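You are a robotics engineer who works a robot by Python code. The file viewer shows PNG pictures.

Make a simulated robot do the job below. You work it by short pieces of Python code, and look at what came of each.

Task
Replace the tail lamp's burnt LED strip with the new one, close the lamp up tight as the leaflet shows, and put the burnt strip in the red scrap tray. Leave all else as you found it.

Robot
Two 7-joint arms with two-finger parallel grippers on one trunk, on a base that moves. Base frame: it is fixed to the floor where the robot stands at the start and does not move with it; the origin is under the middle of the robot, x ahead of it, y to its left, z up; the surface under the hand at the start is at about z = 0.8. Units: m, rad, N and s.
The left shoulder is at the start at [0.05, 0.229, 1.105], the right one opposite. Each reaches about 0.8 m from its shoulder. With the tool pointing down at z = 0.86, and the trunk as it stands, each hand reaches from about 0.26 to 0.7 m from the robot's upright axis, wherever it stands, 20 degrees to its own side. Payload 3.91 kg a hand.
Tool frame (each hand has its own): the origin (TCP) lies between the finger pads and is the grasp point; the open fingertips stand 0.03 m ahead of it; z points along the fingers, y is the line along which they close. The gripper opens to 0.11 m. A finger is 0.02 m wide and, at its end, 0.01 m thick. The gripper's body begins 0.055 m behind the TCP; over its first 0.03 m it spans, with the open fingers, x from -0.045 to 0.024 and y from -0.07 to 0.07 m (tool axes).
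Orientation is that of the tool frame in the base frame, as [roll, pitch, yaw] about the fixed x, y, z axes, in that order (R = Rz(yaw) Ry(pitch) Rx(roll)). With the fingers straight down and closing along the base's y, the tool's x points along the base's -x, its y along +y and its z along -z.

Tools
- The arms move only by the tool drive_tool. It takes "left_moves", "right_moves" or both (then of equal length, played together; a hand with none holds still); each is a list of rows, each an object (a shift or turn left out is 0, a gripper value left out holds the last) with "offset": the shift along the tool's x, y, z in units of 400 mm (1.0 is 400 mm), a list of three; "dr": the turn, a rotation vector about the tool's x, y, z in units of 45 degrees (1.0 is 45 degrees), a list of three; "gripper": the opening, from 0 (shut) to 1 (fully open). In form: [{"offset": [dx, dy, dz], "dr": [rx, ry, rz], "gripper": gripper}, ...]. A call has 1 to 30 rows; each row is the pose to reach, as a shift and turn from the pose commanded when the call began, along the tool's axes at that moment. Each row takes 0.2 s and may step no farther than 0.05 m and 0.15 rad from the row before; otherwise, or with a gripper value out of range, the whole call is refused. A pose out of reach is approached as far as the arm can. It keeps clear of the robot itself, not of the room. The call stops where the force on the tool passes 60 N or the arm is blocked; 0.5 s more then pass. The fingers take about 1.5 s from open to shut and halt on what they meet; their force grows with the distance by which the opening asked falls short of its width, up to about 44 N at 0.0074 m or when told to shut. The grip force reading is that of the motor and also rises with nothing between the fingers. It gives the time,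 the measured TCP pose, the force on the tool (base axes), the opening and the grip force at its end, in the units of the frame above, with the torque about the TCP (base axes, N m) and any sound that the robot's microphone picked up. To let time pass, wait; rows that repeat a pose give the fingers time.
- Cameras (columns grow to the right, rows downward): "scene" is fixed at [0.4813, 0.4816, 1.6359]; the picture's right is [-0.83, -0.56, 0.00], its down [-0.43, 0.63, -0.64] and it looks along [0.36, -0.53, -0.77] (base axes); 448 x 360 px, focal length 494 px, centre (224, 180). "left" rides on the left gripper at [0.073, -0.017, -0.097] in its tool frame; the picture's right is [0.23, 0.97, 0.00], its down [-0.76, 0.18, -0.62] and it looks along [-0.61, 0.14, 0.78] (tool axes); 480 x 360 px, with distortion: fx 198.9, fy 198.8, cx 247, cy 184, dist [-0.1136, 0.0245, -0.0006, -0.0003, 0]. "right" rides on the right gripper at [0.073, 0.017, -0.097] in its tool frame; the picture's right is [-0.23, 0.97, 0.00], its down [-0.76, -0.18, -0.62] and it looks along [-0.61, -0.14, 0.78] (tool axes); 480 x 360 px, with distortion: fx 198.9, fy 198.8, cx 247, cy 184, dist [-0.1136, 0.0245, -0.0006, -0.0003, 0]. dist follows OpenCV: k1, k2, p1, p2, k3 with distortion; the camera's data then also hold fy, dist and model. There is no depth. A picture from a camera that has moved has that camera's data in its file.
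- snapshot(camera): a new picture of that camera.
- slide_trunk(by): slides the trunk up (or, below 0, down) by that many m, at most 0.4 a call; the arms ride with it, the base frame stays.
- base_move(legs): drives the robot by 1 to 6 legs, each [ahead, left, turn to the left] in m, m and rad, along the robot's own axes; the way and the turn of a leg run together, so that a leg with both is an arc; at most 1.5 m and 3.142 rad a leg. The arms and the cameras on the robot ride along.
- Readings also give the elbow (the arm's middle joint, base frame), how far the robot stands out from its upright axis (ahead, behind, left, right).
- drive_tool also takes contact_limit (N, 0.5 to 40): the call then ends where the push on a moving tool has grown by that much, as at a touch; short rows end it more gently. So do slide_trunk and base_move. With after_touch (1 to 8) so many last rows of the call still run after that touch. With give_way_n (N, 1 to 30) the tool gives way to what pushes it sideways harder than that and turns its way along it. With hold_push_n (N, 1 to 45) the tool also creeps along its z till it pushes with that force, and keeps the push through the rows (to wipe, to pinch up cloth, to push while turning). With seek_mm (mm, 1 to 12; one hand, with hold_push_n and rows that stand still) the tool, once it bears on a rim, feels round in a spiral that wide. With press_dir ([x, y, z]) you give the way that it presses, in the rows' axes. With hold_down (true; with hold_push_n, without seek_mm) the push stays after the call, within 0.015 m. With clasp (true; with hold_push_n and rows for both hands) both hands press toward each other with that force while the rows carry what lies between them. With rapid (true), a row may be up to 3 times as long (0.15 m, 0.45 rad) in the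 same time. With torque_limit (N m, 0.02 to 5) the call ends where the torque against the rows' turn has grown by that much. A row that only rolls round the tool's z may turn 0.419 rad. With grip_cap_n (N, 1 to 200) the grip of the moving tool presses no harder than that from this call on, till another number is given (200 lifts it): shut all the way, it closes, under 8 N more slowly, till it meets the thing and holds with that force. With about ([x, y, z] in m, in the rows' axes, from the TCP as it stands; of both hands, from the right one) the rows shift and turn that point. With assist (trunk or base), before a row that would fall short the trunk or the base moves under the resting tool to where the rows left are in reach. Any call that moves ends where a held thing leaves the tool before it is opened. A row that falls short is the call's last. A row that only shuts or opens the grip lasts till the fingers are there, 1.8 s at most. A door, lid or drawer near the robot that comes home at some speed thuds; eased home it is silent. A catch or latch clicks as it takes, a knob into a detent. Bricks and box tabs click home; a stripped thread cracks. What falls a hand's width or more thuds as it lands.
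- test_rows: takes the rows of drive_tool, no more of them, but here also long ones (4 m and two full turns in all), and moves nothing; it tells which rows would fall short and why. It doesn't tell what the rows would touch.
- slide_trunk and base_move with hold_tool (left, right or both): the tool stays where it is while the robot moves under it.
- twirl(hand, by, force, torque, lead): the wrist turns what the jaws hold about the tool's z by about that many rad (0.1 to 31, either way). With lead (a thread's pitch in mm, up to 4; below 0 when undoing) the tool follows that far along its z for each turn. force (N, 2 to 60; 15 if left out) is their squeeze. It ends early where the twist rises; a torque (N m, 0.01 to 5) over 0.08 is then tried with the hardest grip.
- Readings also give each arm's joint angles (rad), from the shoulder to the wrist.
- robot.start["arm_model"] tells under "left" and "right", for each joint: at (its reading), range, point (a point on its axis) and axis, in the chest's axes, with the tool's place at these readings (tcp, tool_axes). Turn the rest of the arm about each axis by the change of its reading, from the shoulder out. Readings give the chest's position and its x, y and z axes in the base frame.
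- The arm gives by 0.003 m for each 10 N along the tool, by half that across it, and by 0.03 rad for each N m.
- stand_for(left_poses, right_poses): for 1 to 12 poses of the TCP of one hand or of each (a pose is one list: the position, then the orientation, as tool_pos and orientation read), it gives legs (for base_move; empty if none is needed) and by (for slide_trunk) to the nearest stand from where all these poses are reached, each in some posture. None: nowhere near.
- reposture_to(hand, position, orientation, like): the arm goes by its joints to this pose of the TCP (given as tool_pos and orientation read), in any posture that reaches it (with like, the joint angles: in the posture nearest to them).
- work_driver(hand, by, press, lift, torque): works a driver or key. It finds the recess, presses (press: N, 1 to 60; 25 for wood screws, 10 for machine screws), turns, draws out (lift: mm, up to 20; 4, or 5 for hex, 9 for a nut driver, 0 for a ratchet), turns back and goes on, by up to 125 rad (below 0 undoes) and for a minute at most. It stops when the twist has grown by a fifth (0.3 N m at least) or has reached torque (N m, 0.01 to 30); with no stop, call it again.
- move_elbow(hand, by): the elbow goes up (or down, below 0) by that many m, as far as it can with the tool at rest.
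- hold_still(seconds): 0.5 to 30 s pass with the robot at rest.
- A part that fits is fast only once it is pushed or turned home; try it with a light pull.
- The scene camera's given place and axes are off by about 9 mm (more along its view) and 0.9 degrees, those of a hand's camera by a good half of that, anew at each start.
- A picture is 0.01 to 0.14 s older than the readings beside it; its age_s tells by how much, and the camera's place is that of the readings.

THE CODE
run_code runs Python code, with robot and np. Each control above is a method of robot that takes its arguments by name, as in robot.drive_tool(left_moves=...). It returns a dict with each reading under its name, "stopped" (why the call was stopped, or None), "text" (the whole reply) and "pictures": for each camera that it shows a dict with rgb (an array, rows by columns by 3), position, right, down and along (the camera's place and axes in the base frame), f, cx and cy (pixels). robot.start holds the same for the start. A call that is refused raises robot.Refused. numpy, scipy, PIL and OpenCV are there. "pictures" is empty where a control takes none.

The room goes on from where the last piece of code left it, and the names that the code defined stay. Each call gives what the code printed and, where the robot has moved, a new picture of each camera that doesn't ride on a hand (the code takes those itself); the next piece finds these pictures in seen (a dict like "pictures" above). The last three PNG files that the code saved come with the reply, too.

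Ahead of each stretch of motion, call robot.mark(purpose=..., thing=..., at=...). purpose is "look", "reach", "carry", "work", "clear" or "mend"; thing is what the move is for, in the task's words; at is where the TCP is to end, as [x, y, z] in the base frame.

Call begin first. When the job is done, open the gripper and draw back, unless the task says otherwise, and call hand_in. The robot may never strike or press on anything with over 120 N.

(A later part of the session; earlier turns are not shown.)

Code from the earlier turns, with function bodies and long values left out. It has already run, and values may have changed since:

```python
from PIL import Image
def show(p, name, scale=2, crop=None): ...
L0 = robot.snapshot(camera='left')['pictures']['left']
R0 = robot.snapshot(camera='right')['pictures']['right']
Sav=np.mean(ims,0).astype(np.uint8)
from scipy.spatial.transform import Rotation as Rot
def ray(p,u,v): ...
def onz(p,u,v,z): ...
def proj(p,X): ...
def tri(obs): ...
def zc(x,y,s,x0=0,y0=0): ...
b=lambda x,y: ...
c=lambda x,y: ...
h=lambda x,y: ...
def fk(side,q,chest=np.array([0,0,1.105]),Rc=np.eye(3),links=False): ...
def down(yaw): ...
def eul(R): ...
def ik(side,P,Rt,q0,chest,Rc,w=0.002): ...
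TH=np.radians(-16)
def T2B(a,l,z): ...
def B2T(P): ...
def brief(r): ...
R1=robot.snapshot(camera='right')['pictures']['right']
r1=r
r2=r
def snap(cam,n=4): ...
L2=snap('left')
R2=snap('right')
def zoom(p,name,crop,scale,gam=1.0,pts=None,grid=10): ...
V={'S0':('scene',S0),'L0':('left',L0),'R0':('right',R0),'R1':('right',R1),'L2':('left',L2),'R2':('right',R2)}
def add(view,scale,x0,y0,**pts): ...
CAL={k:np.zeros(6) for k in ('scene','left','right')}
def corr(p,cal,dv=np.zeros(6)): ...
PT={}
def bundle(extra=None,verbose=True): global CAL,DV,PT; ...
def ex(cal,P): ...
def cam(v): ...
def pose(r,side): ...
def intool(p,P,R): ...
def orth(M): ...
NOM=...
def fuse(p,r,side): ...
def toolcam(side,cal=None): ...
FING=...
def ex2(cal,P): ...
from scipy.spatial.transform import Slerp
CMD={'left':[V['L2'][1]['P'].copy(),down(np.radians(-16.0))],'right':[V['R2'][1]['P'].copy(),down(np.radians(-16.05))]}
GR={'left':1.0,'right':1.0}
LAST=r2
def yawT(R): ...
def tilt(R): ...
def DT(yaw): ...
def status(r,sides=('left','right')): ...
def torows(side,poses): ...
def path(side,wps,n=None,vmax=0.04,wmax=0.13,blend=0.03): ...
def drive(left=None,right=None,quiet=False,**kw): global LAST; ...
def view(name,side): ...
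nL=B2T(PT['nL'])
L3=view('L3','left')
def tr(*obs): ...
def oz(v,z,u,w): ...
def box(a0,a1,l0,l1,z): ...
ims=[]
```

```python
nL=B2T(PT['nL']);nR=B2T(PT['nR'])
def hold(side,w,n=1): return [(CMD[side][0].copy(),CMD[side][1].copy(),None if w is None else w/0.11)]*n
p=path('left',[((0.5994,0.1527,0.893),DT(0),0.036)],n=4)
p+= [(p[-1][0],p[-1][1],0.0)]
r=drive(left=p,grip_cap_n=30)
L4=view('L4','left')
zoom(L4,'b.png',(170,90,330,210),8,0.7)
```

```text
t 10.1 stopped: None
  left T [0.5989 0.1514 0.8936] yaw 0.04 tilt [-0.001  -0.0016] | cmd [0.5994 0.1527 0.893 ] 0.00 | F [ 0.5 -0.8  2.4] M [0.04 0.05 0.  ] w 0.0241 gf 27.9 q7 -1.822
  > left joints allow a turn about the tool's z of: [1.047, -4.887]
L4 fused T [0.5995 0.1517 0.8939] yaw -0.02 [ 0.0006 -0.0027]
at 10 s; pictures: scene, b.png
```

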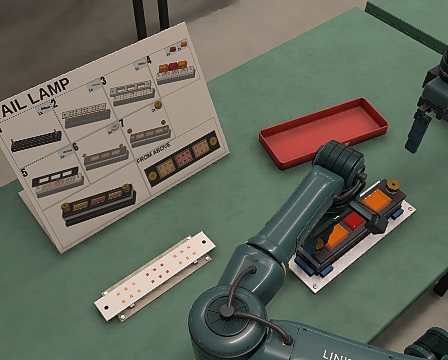

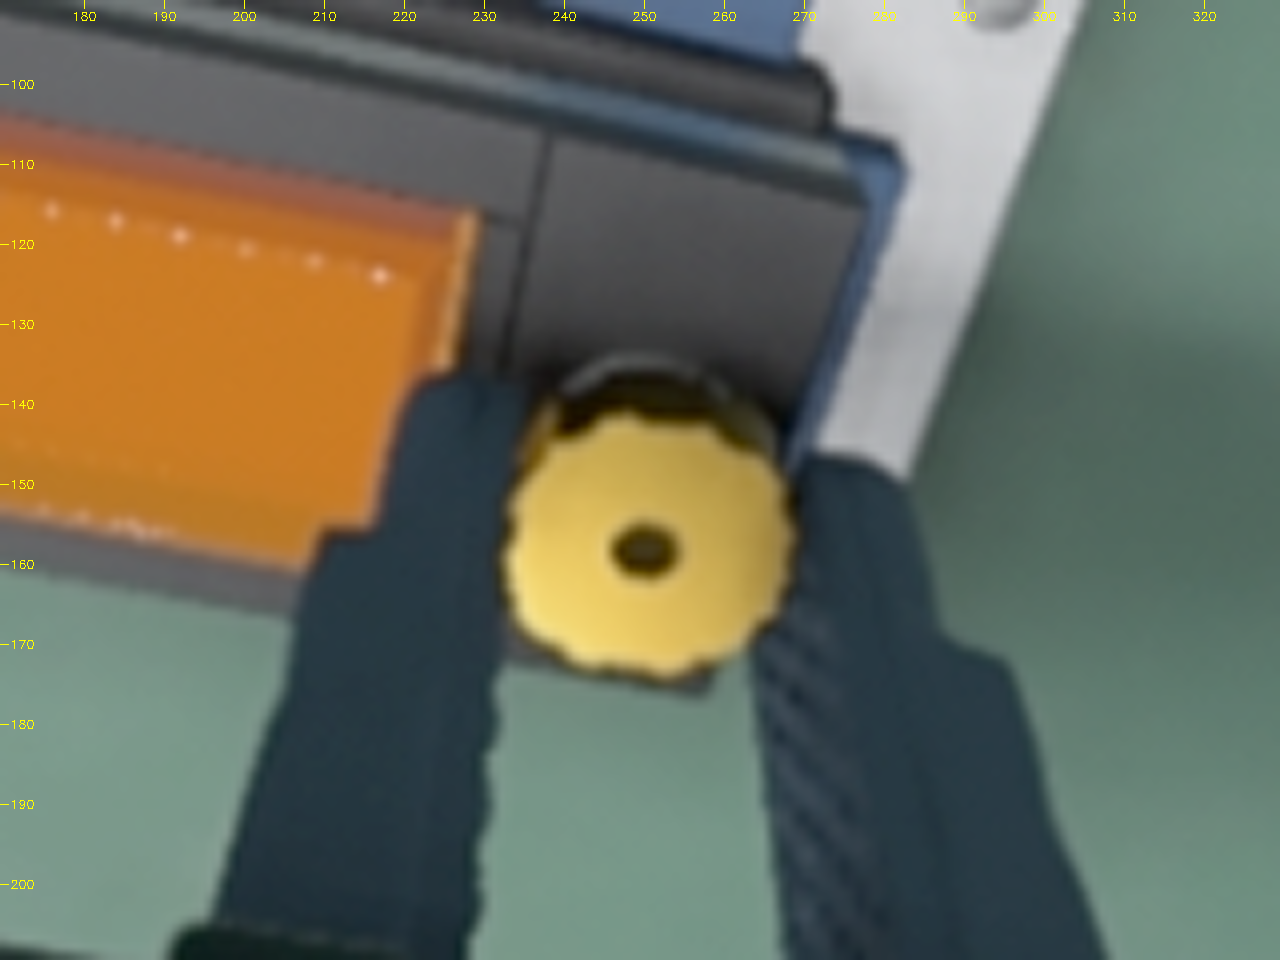

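```python
robot.mark(purpose='work',thing='left thumb nut',at=list(T2B(0.5994,0.1527,0.90)))
P=CMD['left'][0]
r=drive(left=[(P,DT(3),None),(P,DT(6),None)],grip_cap_n=44)
L5=view('L5','left')
a=zoom(L4,None,(215,120,290,190),9,0.7);b_=zoom(L5,None,(215,120,290,190),9,0.7)
Image.fromarray(np.hstack([a,b_])).save('a.png')
```

```text
t 10.8 stopped: None
  left T [0.5989 0.1517 0.8935] yaw 5.48 tilt [ 0.0021 -0.0014] | cmd [0.5994 0.1527 0.893 ] 6.00 | F [-0.1  0.1  3.1] M [ 0.04  0.01 -0.14] w 0.0233 gf 41.6 q7 -1.724
  > left joints allow a turn about the tool's z of: [1.222, -4.712]
L5 fused T [0.5994 0.1515 0.8945] yaw 5.48 [ 0.0023 -0.0017]
at 11 s; pictures: scene, a.png
```

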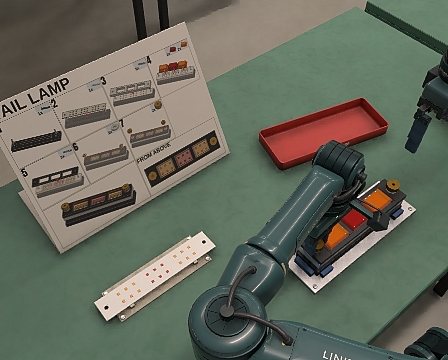

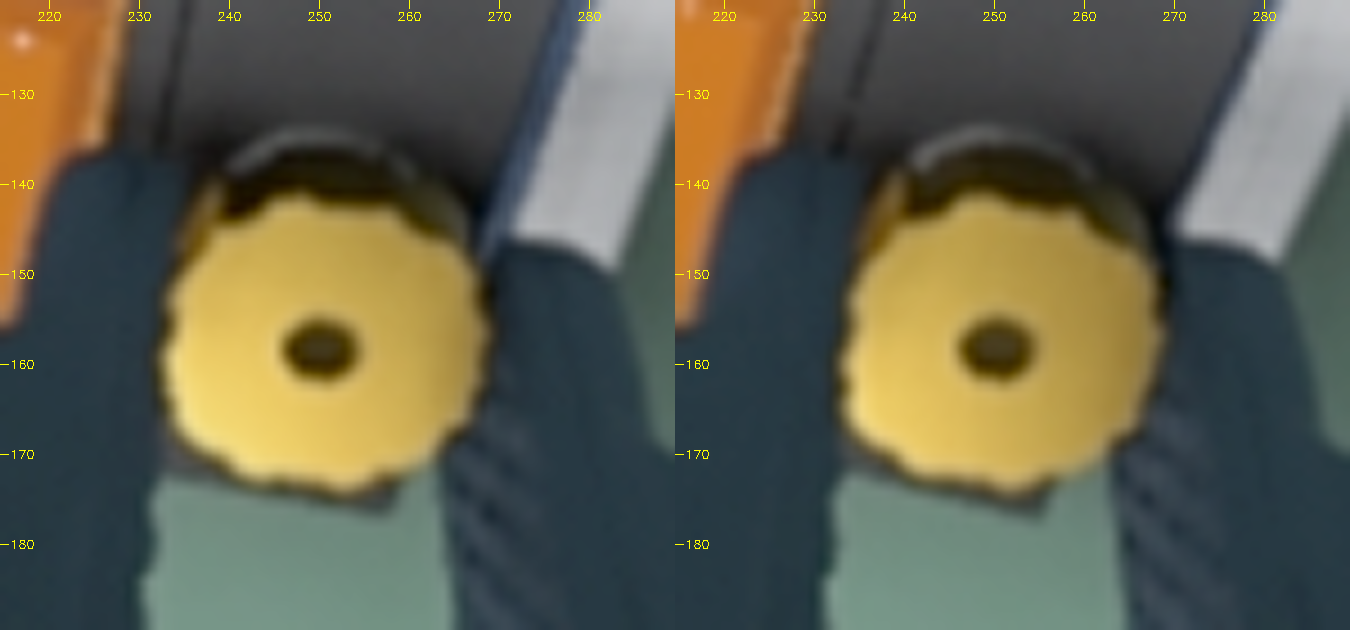

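```python
r=robot.twirl(hand='left',by=-31,force=20,torque=0.5,lead=-1.0); LAST=r
status(r,['left'])
L6=view('L6','left')
zoom(L6,'b.png',(170,90,330,210),8,0.7)
```

```text
t 71.4 stopped: None
  left T [0.5989 0.1521 0.8958] yaw -104.07 tilt [ 0.0042 -0.0021] | cmd [0.5994 0.1527 0.893 ] 6.00 | F [-0.   0.7 -0.7] M [-0.03  0.01  0.01] w 0.0372 gf 0.1 q7 2.618
  > left_mean force: [-0.05, 0.05, -0.06]
  > right_mean force: [0.02, -0.17, 0.17]
  > fingers rolled: -16.93
  > strokes: 6
L6 fused T [0.599  0.1525 0.8959] yaw -104.02 [ 0.0049 -0.003 ]
at 71 s; pictures: scene, b.png
```

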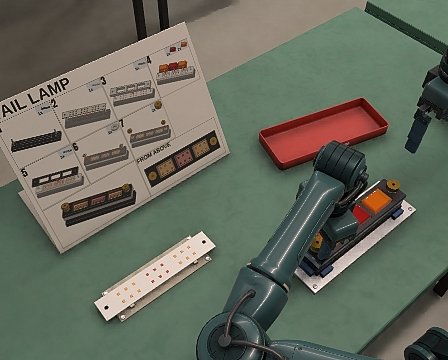

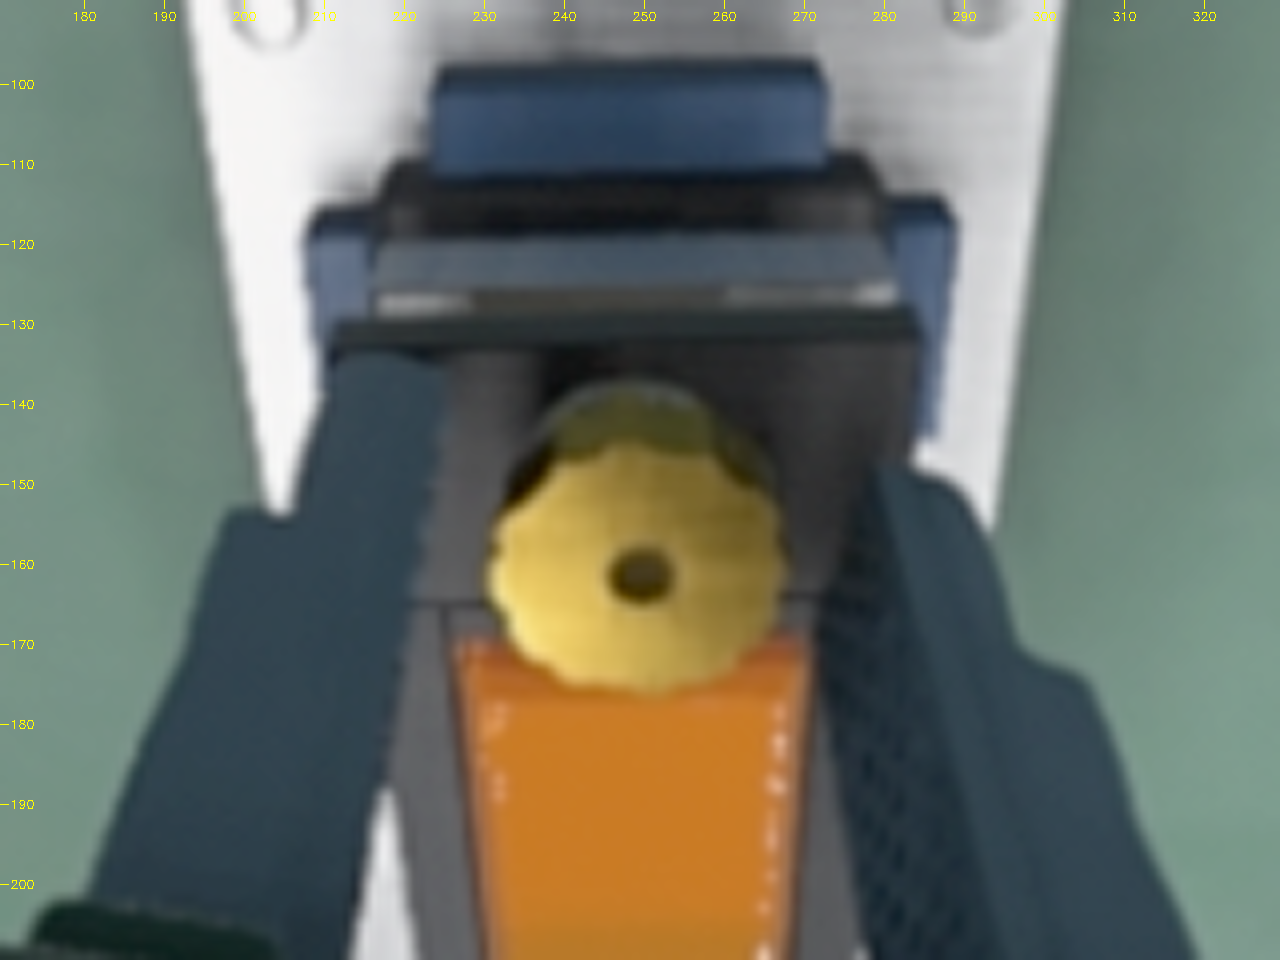

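```python
print(r['text'])
R6=view('R6','right')
a=zoom(R2,None,(425,40,480,110),12,0.6);b_=zoom(R6,None,(425,40,480,110),12,0.6)
Image.fromarray(np.hstack([a,b_])).save('a.png')
zoom(L6,'b.png',(0,0,480,240),3,0.7,pts=proj(cam('L6'),np.array([PT[k] for k in PT])),grid=20)
def hitaxis(v,uv,al):
    o,d=ray(cam(v),*uv); A=T2B(al[0],al[1],0); t=np.dot(A[:2]-o[:2],d[:2])/np.dot(d[:2],d[:2]); return B2T(o+t*d)
print(hitaxis('L4',zc(645,551,8,170,90),nL),hitaxis('L6',zc(642,575,8,170,90),nL))
```

```text
t: 71.4
left_tool_pos: [0.6176, -0.0189, 0.8958]
left_orientation: [3.137, 0.001, 1.046]
left_ft_force: [0.2, 0.7, -0.7]
left_mean force: [-0.05, 0.05, -0.06]
left_wrist_torque: [-0.03, 0.02, 0.01]
left_width: 0.0372
left_grasp_force: 0.1
left_joint angles: [1.227, 0.567, -1.236, 1.936, -1.799, 1.799, 2.618]
left_elbow: [0.5964, 0.2762, 1.0186]
right_tool_pos: [0.5364, -0.268, 1.0199]
right_orientation: [3.141, 0.001, 2.859]
right_ft_force: [-0.7, -0.1, -0.6]
right_mean force: [0.02, -0.17, 0.17]
right_wrist_torque: [0.0, 0.01, 0.0]
right_width: 0.1099
right_grasp_force: 0.1
right_joint angles: [1.693, 0.763, -1.368, 1.967, -1.377, 1.798, -1.904]
right_elbow: [0.3534, -0.4973, 1.1382]
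trunk travel left (down, up): [-0.325, 0.178]
robot x, y, heading: [0.1933, -0.0042, -0.283]
stands out: [0.468, 0.295, 0.445, 0.493]
chest position: [0.1952, -0.0041, 1.105]
chest axes: [[0.9611, -0.2764, 0.0], [0.2764, 0.9611, 0.0], [0.0, 0.0, 1.0]]
fingers rolled: -16.93
strokes: 6
R6 fused T [ 0.5898 -0.1098  1.0196] yaw -0.16 [ 0.0018 -0.    ]
[0.5995 0.1521 0.8711] [0.5993 0.1524 0.8772]
at 71 s; pictures: a.png, b.png
```

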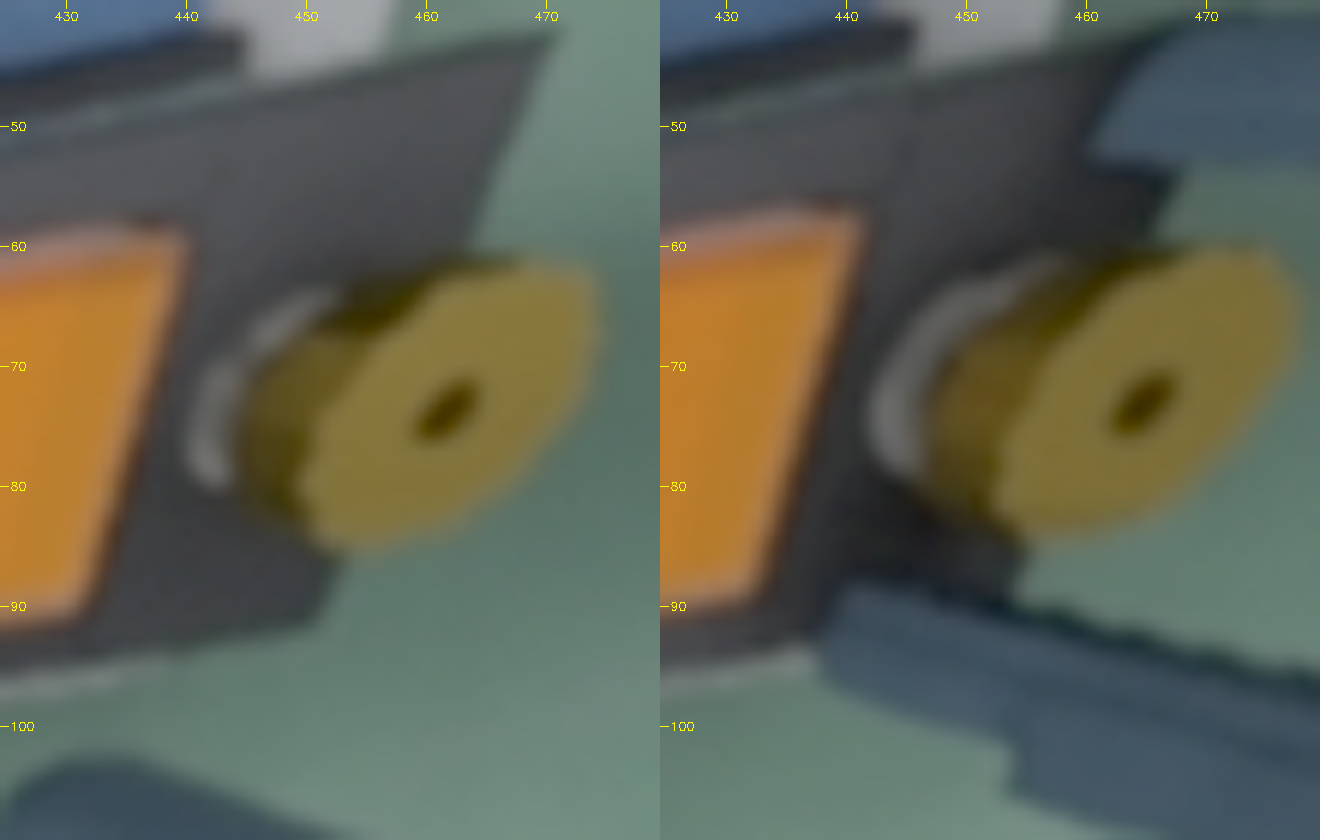

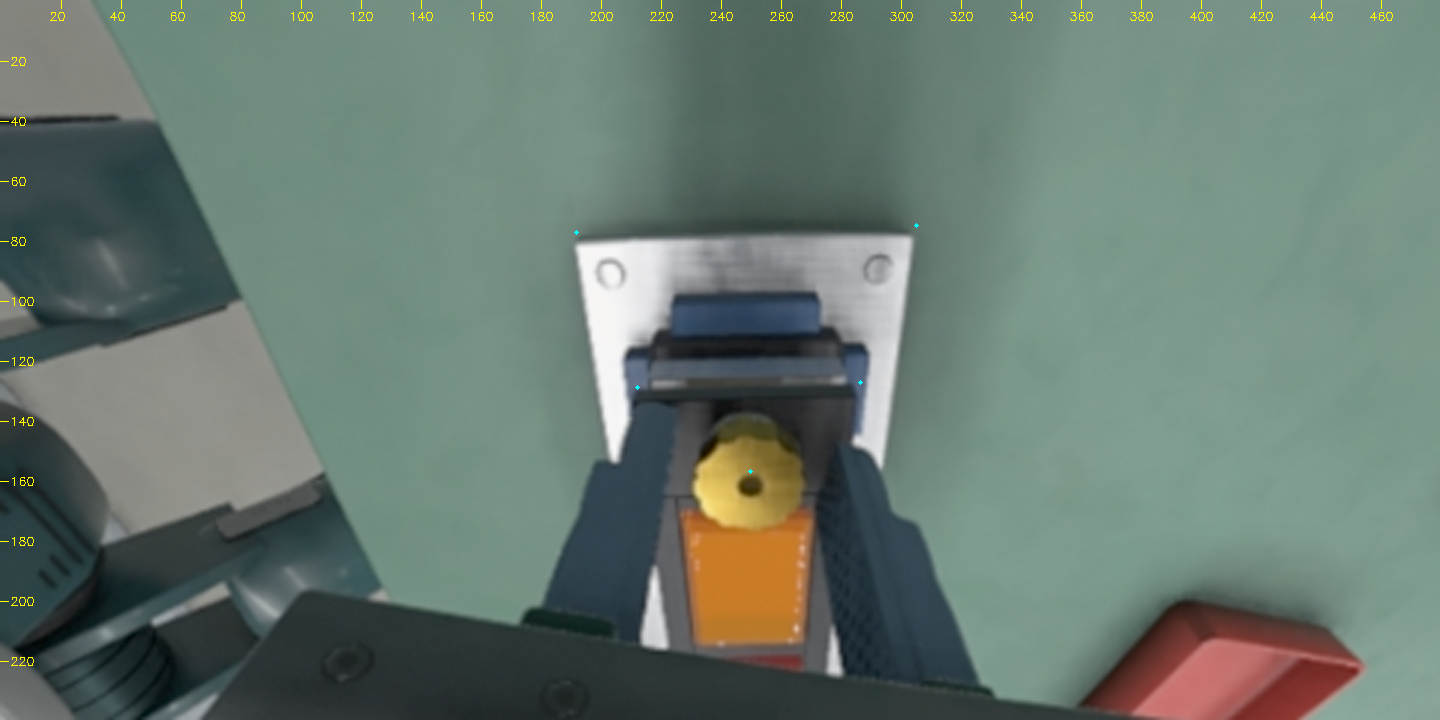

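```python
zoom(L6,'a.png',(180,60,320,180),9,0.6)
zoom(L4,'b.png',(180,60,320,180),9,0.6)
d=np.abs(R6['rgb'].astype(int)-R2['rgb'].astype(int)).sum(2)
zoom(np.dstack([np.clip(d*3,0,255).astype(np.uint8)]*3),'c.png',(235,5,480,140),6)
```

```text
at 71 s; pictures: a.png, b.png, c.png
```

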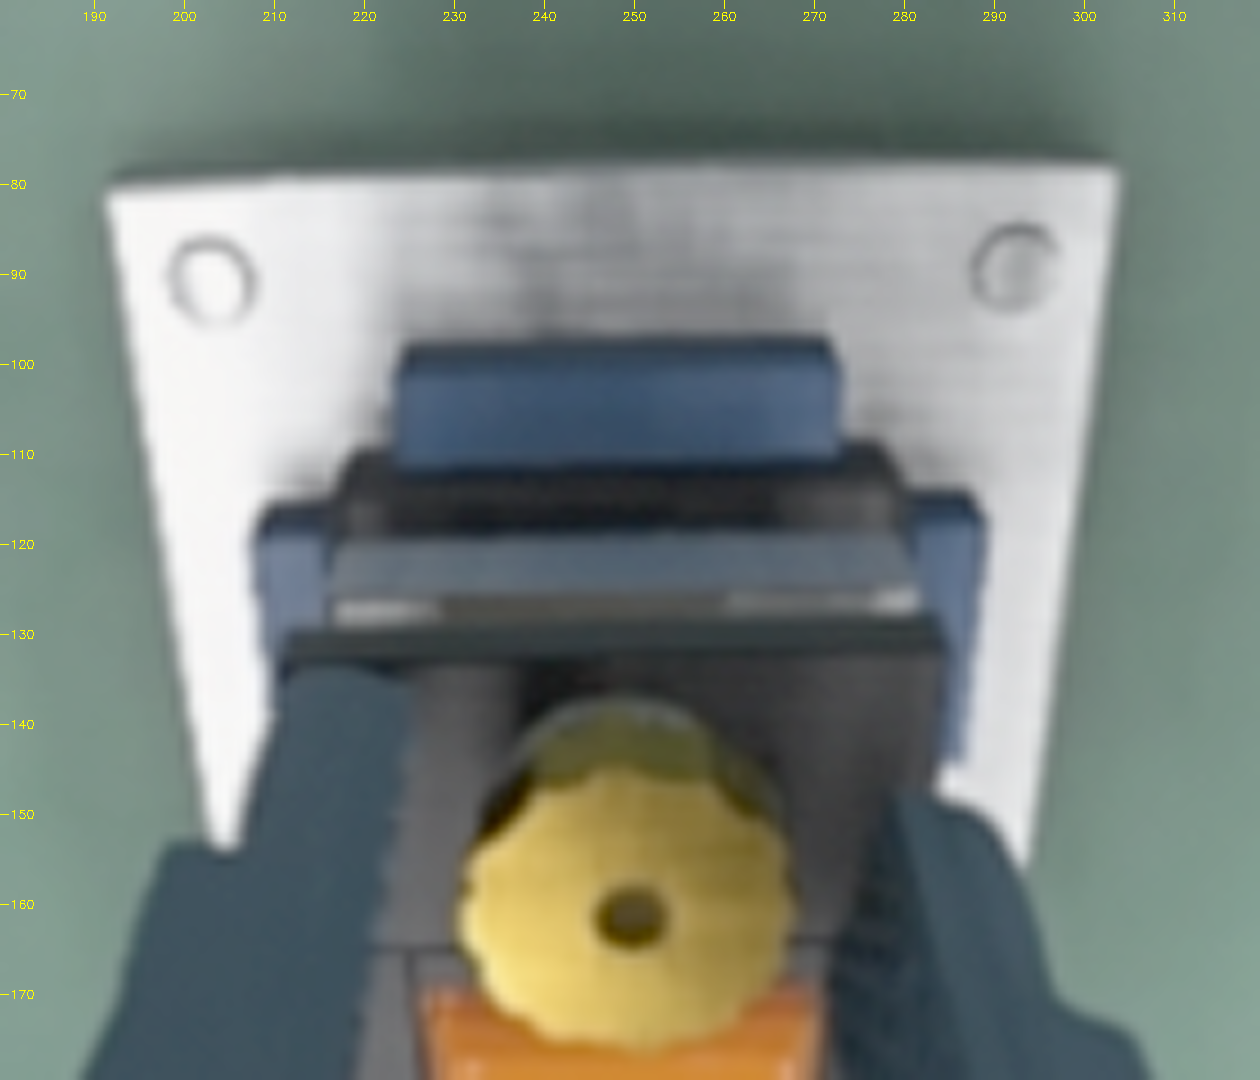

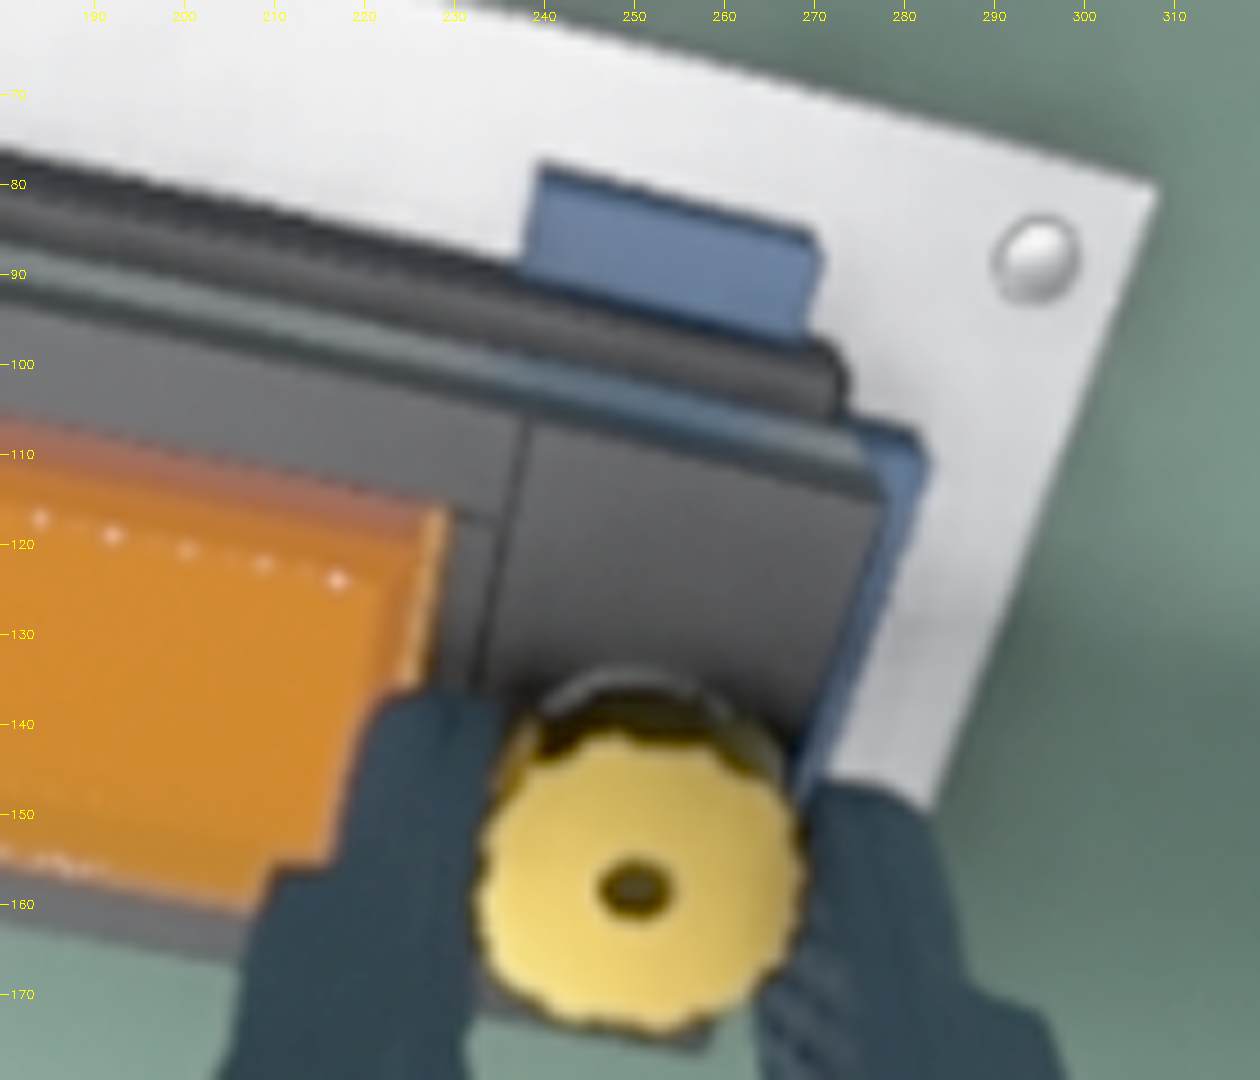

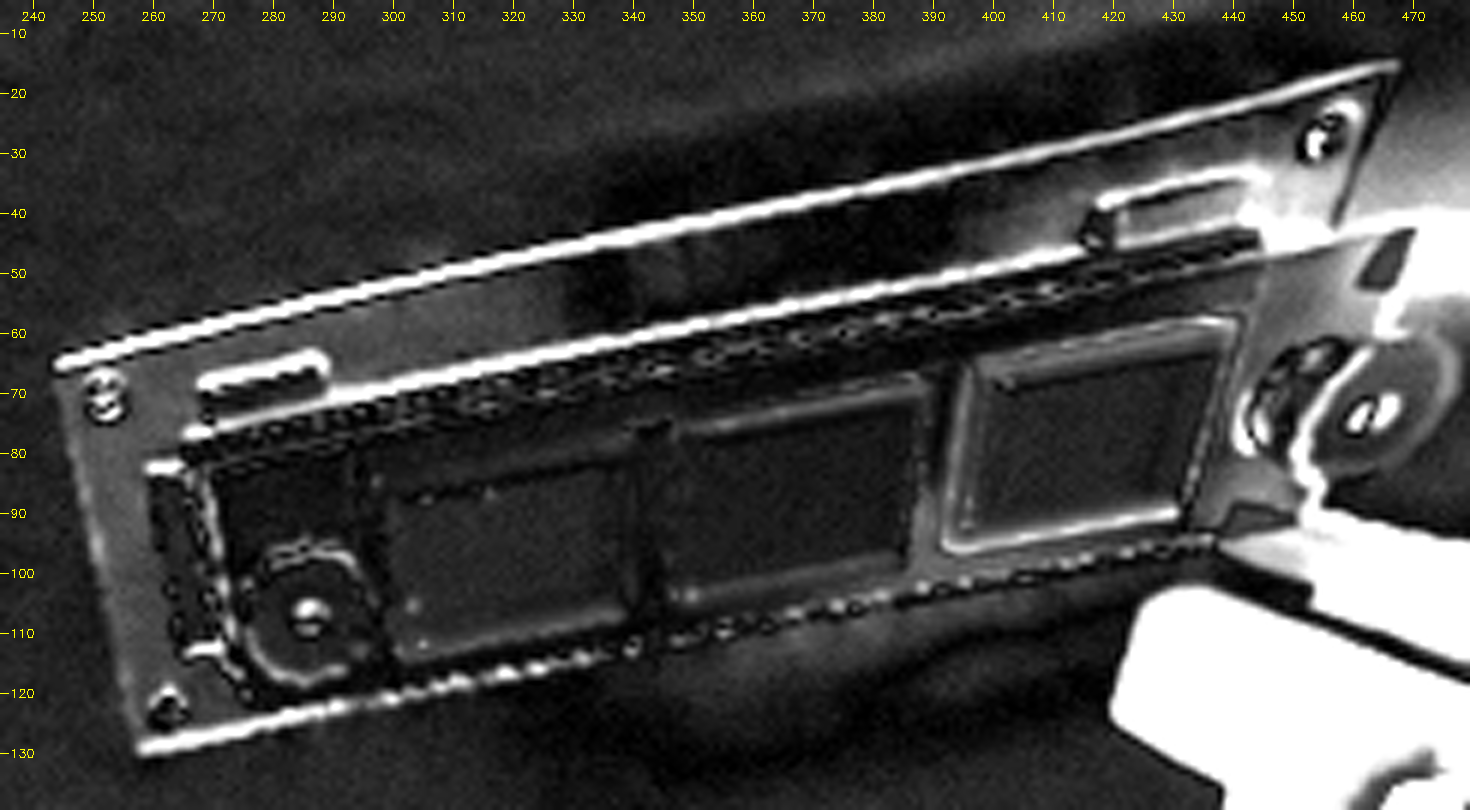

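```python
add('L6',9,180,60,pNL=(104,190),pFL=(1122,166))
add('L4',9,180,60,pNL=(1161,187),nL=(637,890),bNL=(888,503),bFL=(708,1056))
bundle(ex2)
print(hitaxis('L4',zc(637,890,9,180,60),B2T(PT['nL'])),hitaxis('L6',zc(632,917,9,180,60),B2T(PT['nL'])))
def onl(v,uv,l):
    o,d=ray(cam(v),*uv);o=B2T(o);d=B2T(d); return o+d*(l-o[1])/d[1]
def ona(v,uv,a):
    o,d=ray(cam(v),*uv);o=B2T(o);d=B2T(d); return o+d*(a-o[0])/d[0]
lb=B2T(PT['bFL'])[1]
for n,q in dict(bezTopFar=(947,650),bezBotFar=(937,615),bezBotNear=(290,634),bezTopNear=(277,666),refTopFar=(922,612),refTopNear=(330,628),refMidFar=(918,588),refMidNear=(331,600),refBotFar=(900,532),refBotNear=(337,542),baseFar=(880,440),baseNear=(352,452)).items():
    print(n,onl('L6',zc(*q,9,180,60),lb))
```

```text
res S0 bFL [-0.08 -0.78]
  res L0 pNL [-0.22  0.75]
  res R0 sNL [0.32 0.68]
  res R0 sFL [-0.56 -1.01]
cost 41.06156336043676 239 129
scene [ 0.0016 -0.0012  0.0138 -0.0095 -0.0031 -0.0188] [0.0036 0.0042 0.0035 0.0045 0.004  0.0023]
left [-0.002   0.001   0.0004 -0.0052  0.0013  0.0002] [0.0004 0.0005 0.0005 0.0028 0.002  0.0018]
right [-0.0027 -0.0009  0.001   0.0046  0.0075 -0.0002] [0.0004 0.0005 0.0005 0.0026 0.0019 0.0018]
bFL T [0.6263 0.1657 0.8532] [0.0005 0.0004 0.0007]
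bFR T [ 0.6268 -0.0775  0.8534] [0.0006 0.0006 0.0007]
bNL T [0.5708 0.1654 0.8532] [0.0004 0.0004 0.0007]
bNR T [ 0.5719 -0.0782  0.8533] [0.0005 0.0005 0.0007]
hL T [0.7586 0.503  0.8107] [0.0017 0.0015 0.0014]
hR T [0.7592 0.2862 0.8108] [0.0013 0.0009 0.0014]
nL T [0.5987 0.1518 0.8718] [0.0004 0.0004 0.0007]
nR T [ 0.5991 -0.0642  0.872 ] [0.0005 0.0004 0.0007]
pFL T [0.6484 0.1937 0.8043] [0.0006 0.0005 0.0008]
pFR T [ 0.6498 -0.1058  0.8043] [0.0009 0.0007 0.0008]
pNL T [0.5492 0.1931 0.8043] [0.0004 0.0004 0.0008]
pNR T [ 0.5503 -0.106   0.8043] [0.0006 0.0005 0.0008]
sFL T [0.7804 0.5157 0.811 ] [0.0018 0.0016 0.0014]
sFR T [0.7811 0.2745 0.8107] [0.0014 0.0009 0.0014]
sNL T [0.7362 0.5145 0.8106] [0.0016 0.0015 0.0014]
[0.5987 0.1518 0.872 ] [0.5992 0.1518 0.8741]
bezTopFar [0.6254 0.1657 0.856 ]
bezBotFar [0.6257 0.1657 0.8489]
bezBotNear [0.5708 0.1657 0.8506]
bezTopNear [0.5706 0.1657 0.857 ]
refTopFar [0.6245 0.1657 0.8482]
refTopNear [0.5741 0.1657 0.8496]
refMidFar [0.6249 0.1657 0.8429]
refMidNear [0.5734 0.1657 0.8435]
refBotFar [0.6252 0.1657 0.8294]
refBotNear [0.5723 0.1657 0.8296]
baseFar [0.6269 0.1657 0.8023]
baseNear [0.5709 0.1657 0.8035]
at 71 s; pictures: none, as the robot has not moved
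```

```python
import time; t0=time.time()
r=robot.twirl(hand='left',by=-31,force=15,lead=-1.0); LAST=r
status(r,['left']); print(time.time()-t0)
L7=view('L7','left'); R7=view('R7','right')
zoom(L7,'b.png',(170,90,330,210),8,0.7)
zoom(R7,'a.png',(400,30,480,110),10,0.6)
```

```text
t 136.0 stopped: None
  left T [0.5986 0.1519 0.8989] yaw 99.00 tilt [0.0022 0.0024] | cmd [0.5994 0.1527 0.893 ] 6.00 | F [-0.6  0.2 -0.2] M [-0.01 -0.01 -0.03] w 0.037 gf 0.0 q7 -0.098
  > left_mean force: [-0.03, 0.05, 0.0]
  > right_mean force: [0.07, -0.05, 0.09]
  > fingers rolled: -10.873
  > strokes: 6
74.94562935829163
L7 fused T [0.5984 0.1517 0.8995] yaw 99.00 [0.0027 0.0028]
R7 fused T [ 0.5897 -0.1098  1.0196] yaw -0.16 [ 0.0018 -0.0001]
at 136 s; pictures: scene, b.png, a.png
```

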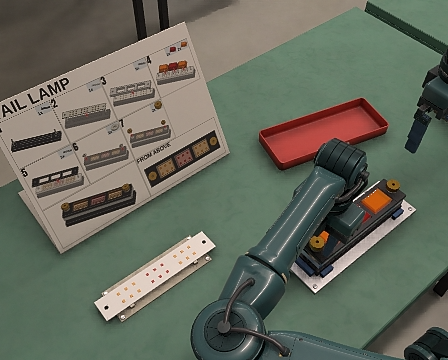

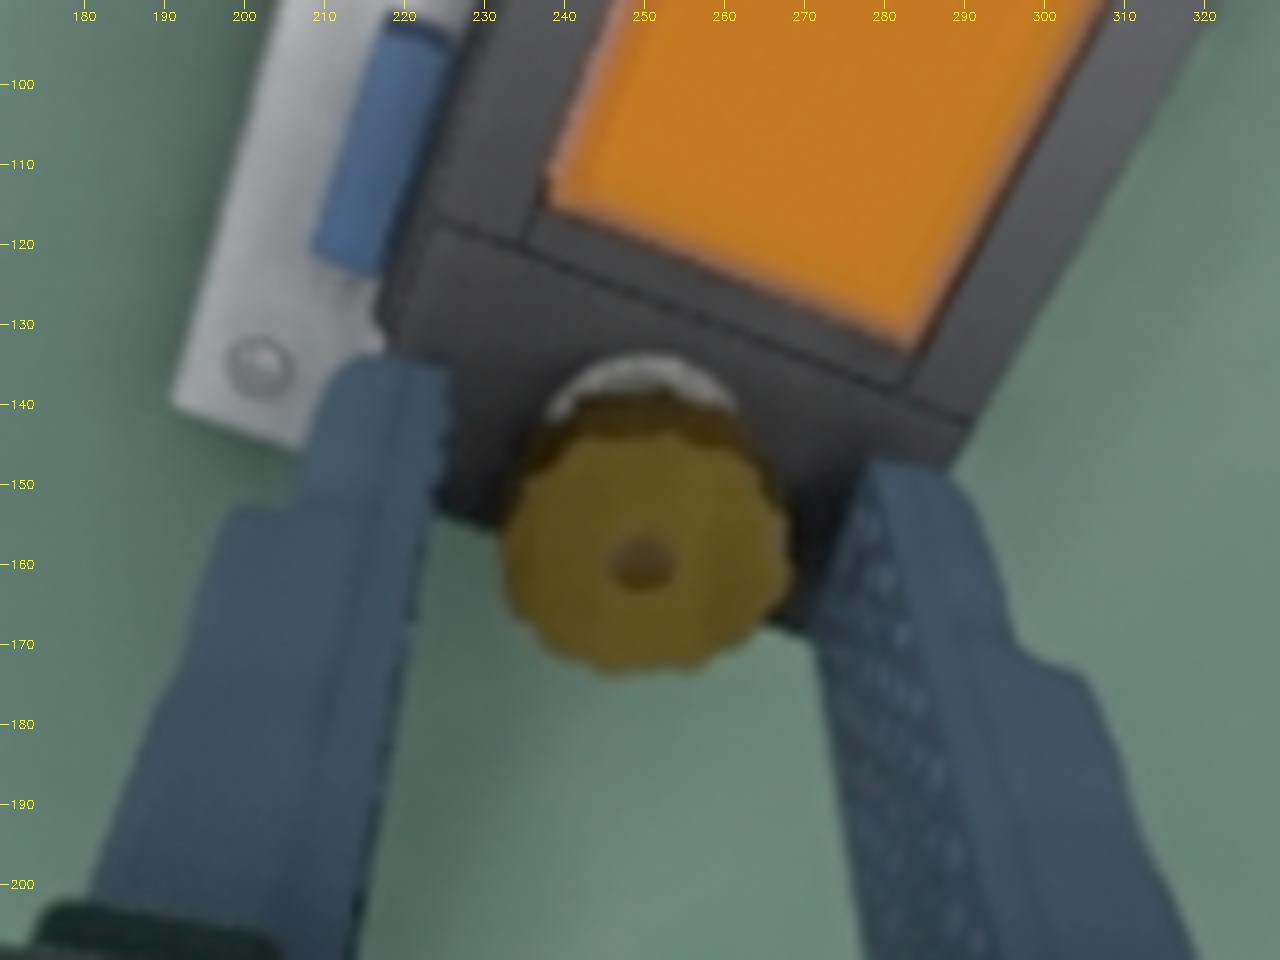

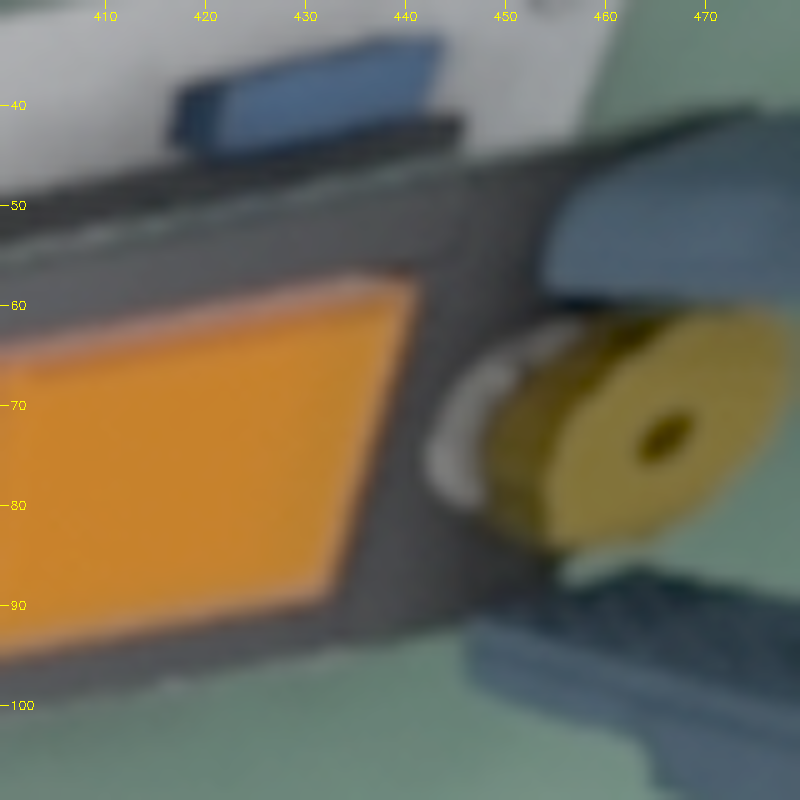

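```python
r=robot.twirl(hand='left',by=-31,force=20,lead=-1.0); LAST=r
status(r,['left'])
L8=view('L8','left'); R8=view('R8','right')
zoom(L8,'b.png',(170,90,330,210),8,0.7)
zoom(R8,'a.png',(400,30,480,110),10,0.6)
```

```text
t 186.9 stopped: it has come off its thread and is still held
  left T [0.5982 0.1519 0.9052] yaw -101.32 tilt [0.0071 0.0016] | cmd [0.5994 0.1527 0.893 ] 6.00 | F [-1.1  0.5 -1. ] M [ 0.01 -0.03  0.  ] w 0.0253 gf 17.0 q7 2.679
  > fingers rolled: -10.14
  > strokes: 7
  > stopped: it has come off its thread and is still held
L8 fused T [0.5988 0.1525 0.9061] yaw -101.31 [0.008  0.0011]
R8 fused T [ 0.5898 -0.1099  1.0193] yaw -0.16 [ 0.0017 -0.    ]
at 187 s; pictures: scene, b.png, a.png
```

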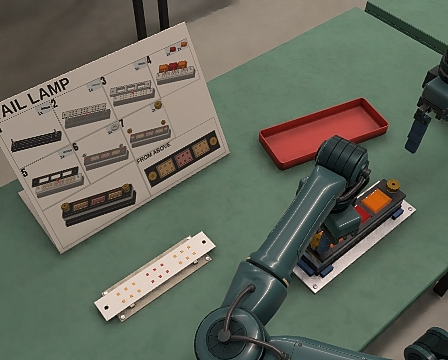

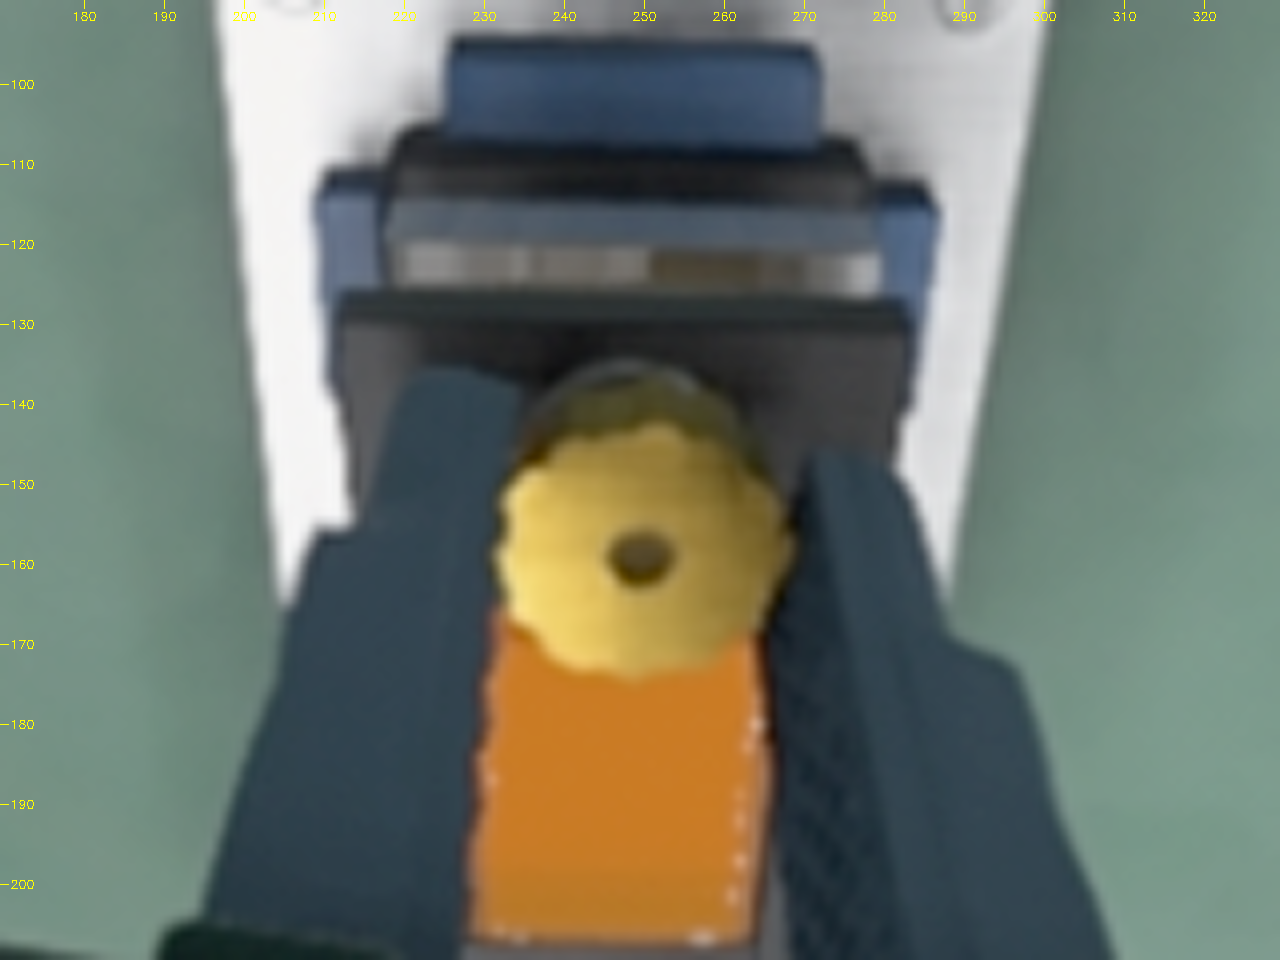

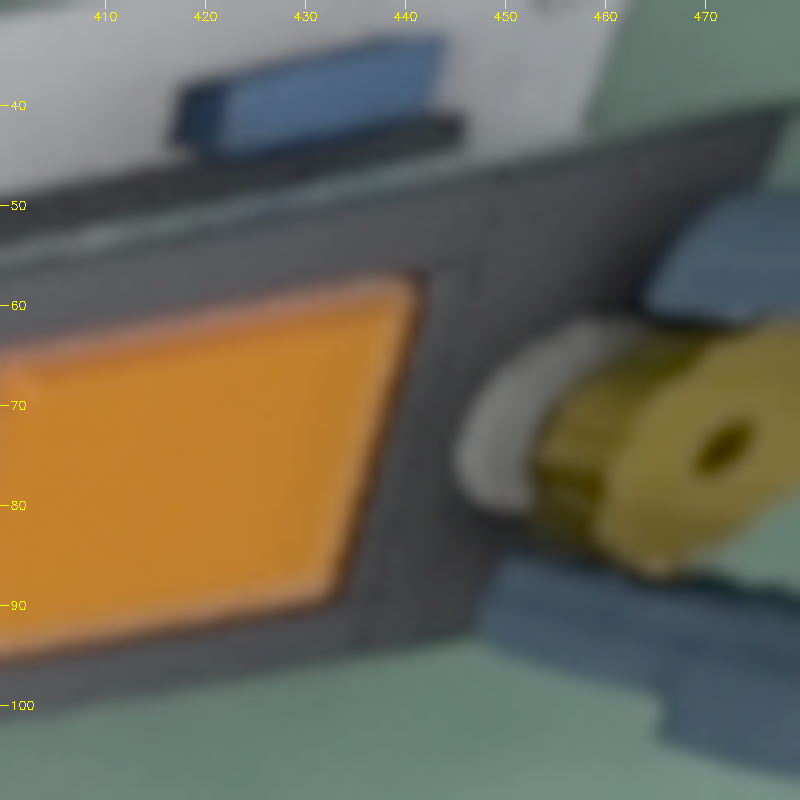

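```python
ims=[zoom(p,None,(235,25,480,130),6,0.55) for p in (R6,R8)]
Image.fromarray(np.vstack(ims)).save('a.png')
S8=snap('scene')
ims=[zoom(p,None,(280,170,420,290),6,0.6) for p in (Sav,S8)]
Image.fromarray(np.hstack(ims)).save('b.png')
for n,q in dict(bezTopFar=(915,328),bezTopNear=(337,312),bezBotFar=(905,300),bezBotNear=(343,290),refMidFar=(882,256),refMidNear=(383,241),refBotFar=(868,208),refBotNear=(390,197)).items():
    print(n,onl('L8',zc(*q,8,170,90),0.1655))
print(hitaxis('L8',zc(640,558,8,170,90),B2T(PT['nL'])))
```

```text
bezTopFar [0.6248 0.1655 0.8629]
bezTopNear [0.5705 0.1655 0.8628]
bezBotFar [0.6249 0.1655 0.8562]
bezBotNear [0.5704 0.1655 0.8575]
refMidFar [0.6243 0.1655 0.8447]
refMidNear [0.5728 0.1655 0.8445]
refBotFar [0.6248 0.1655 0.8303]
refBotNear [0.5721 0.1655 0.8312]
[0.599  0.1518 0.8831]
at 187 s; pictures: a.png, b.png
```

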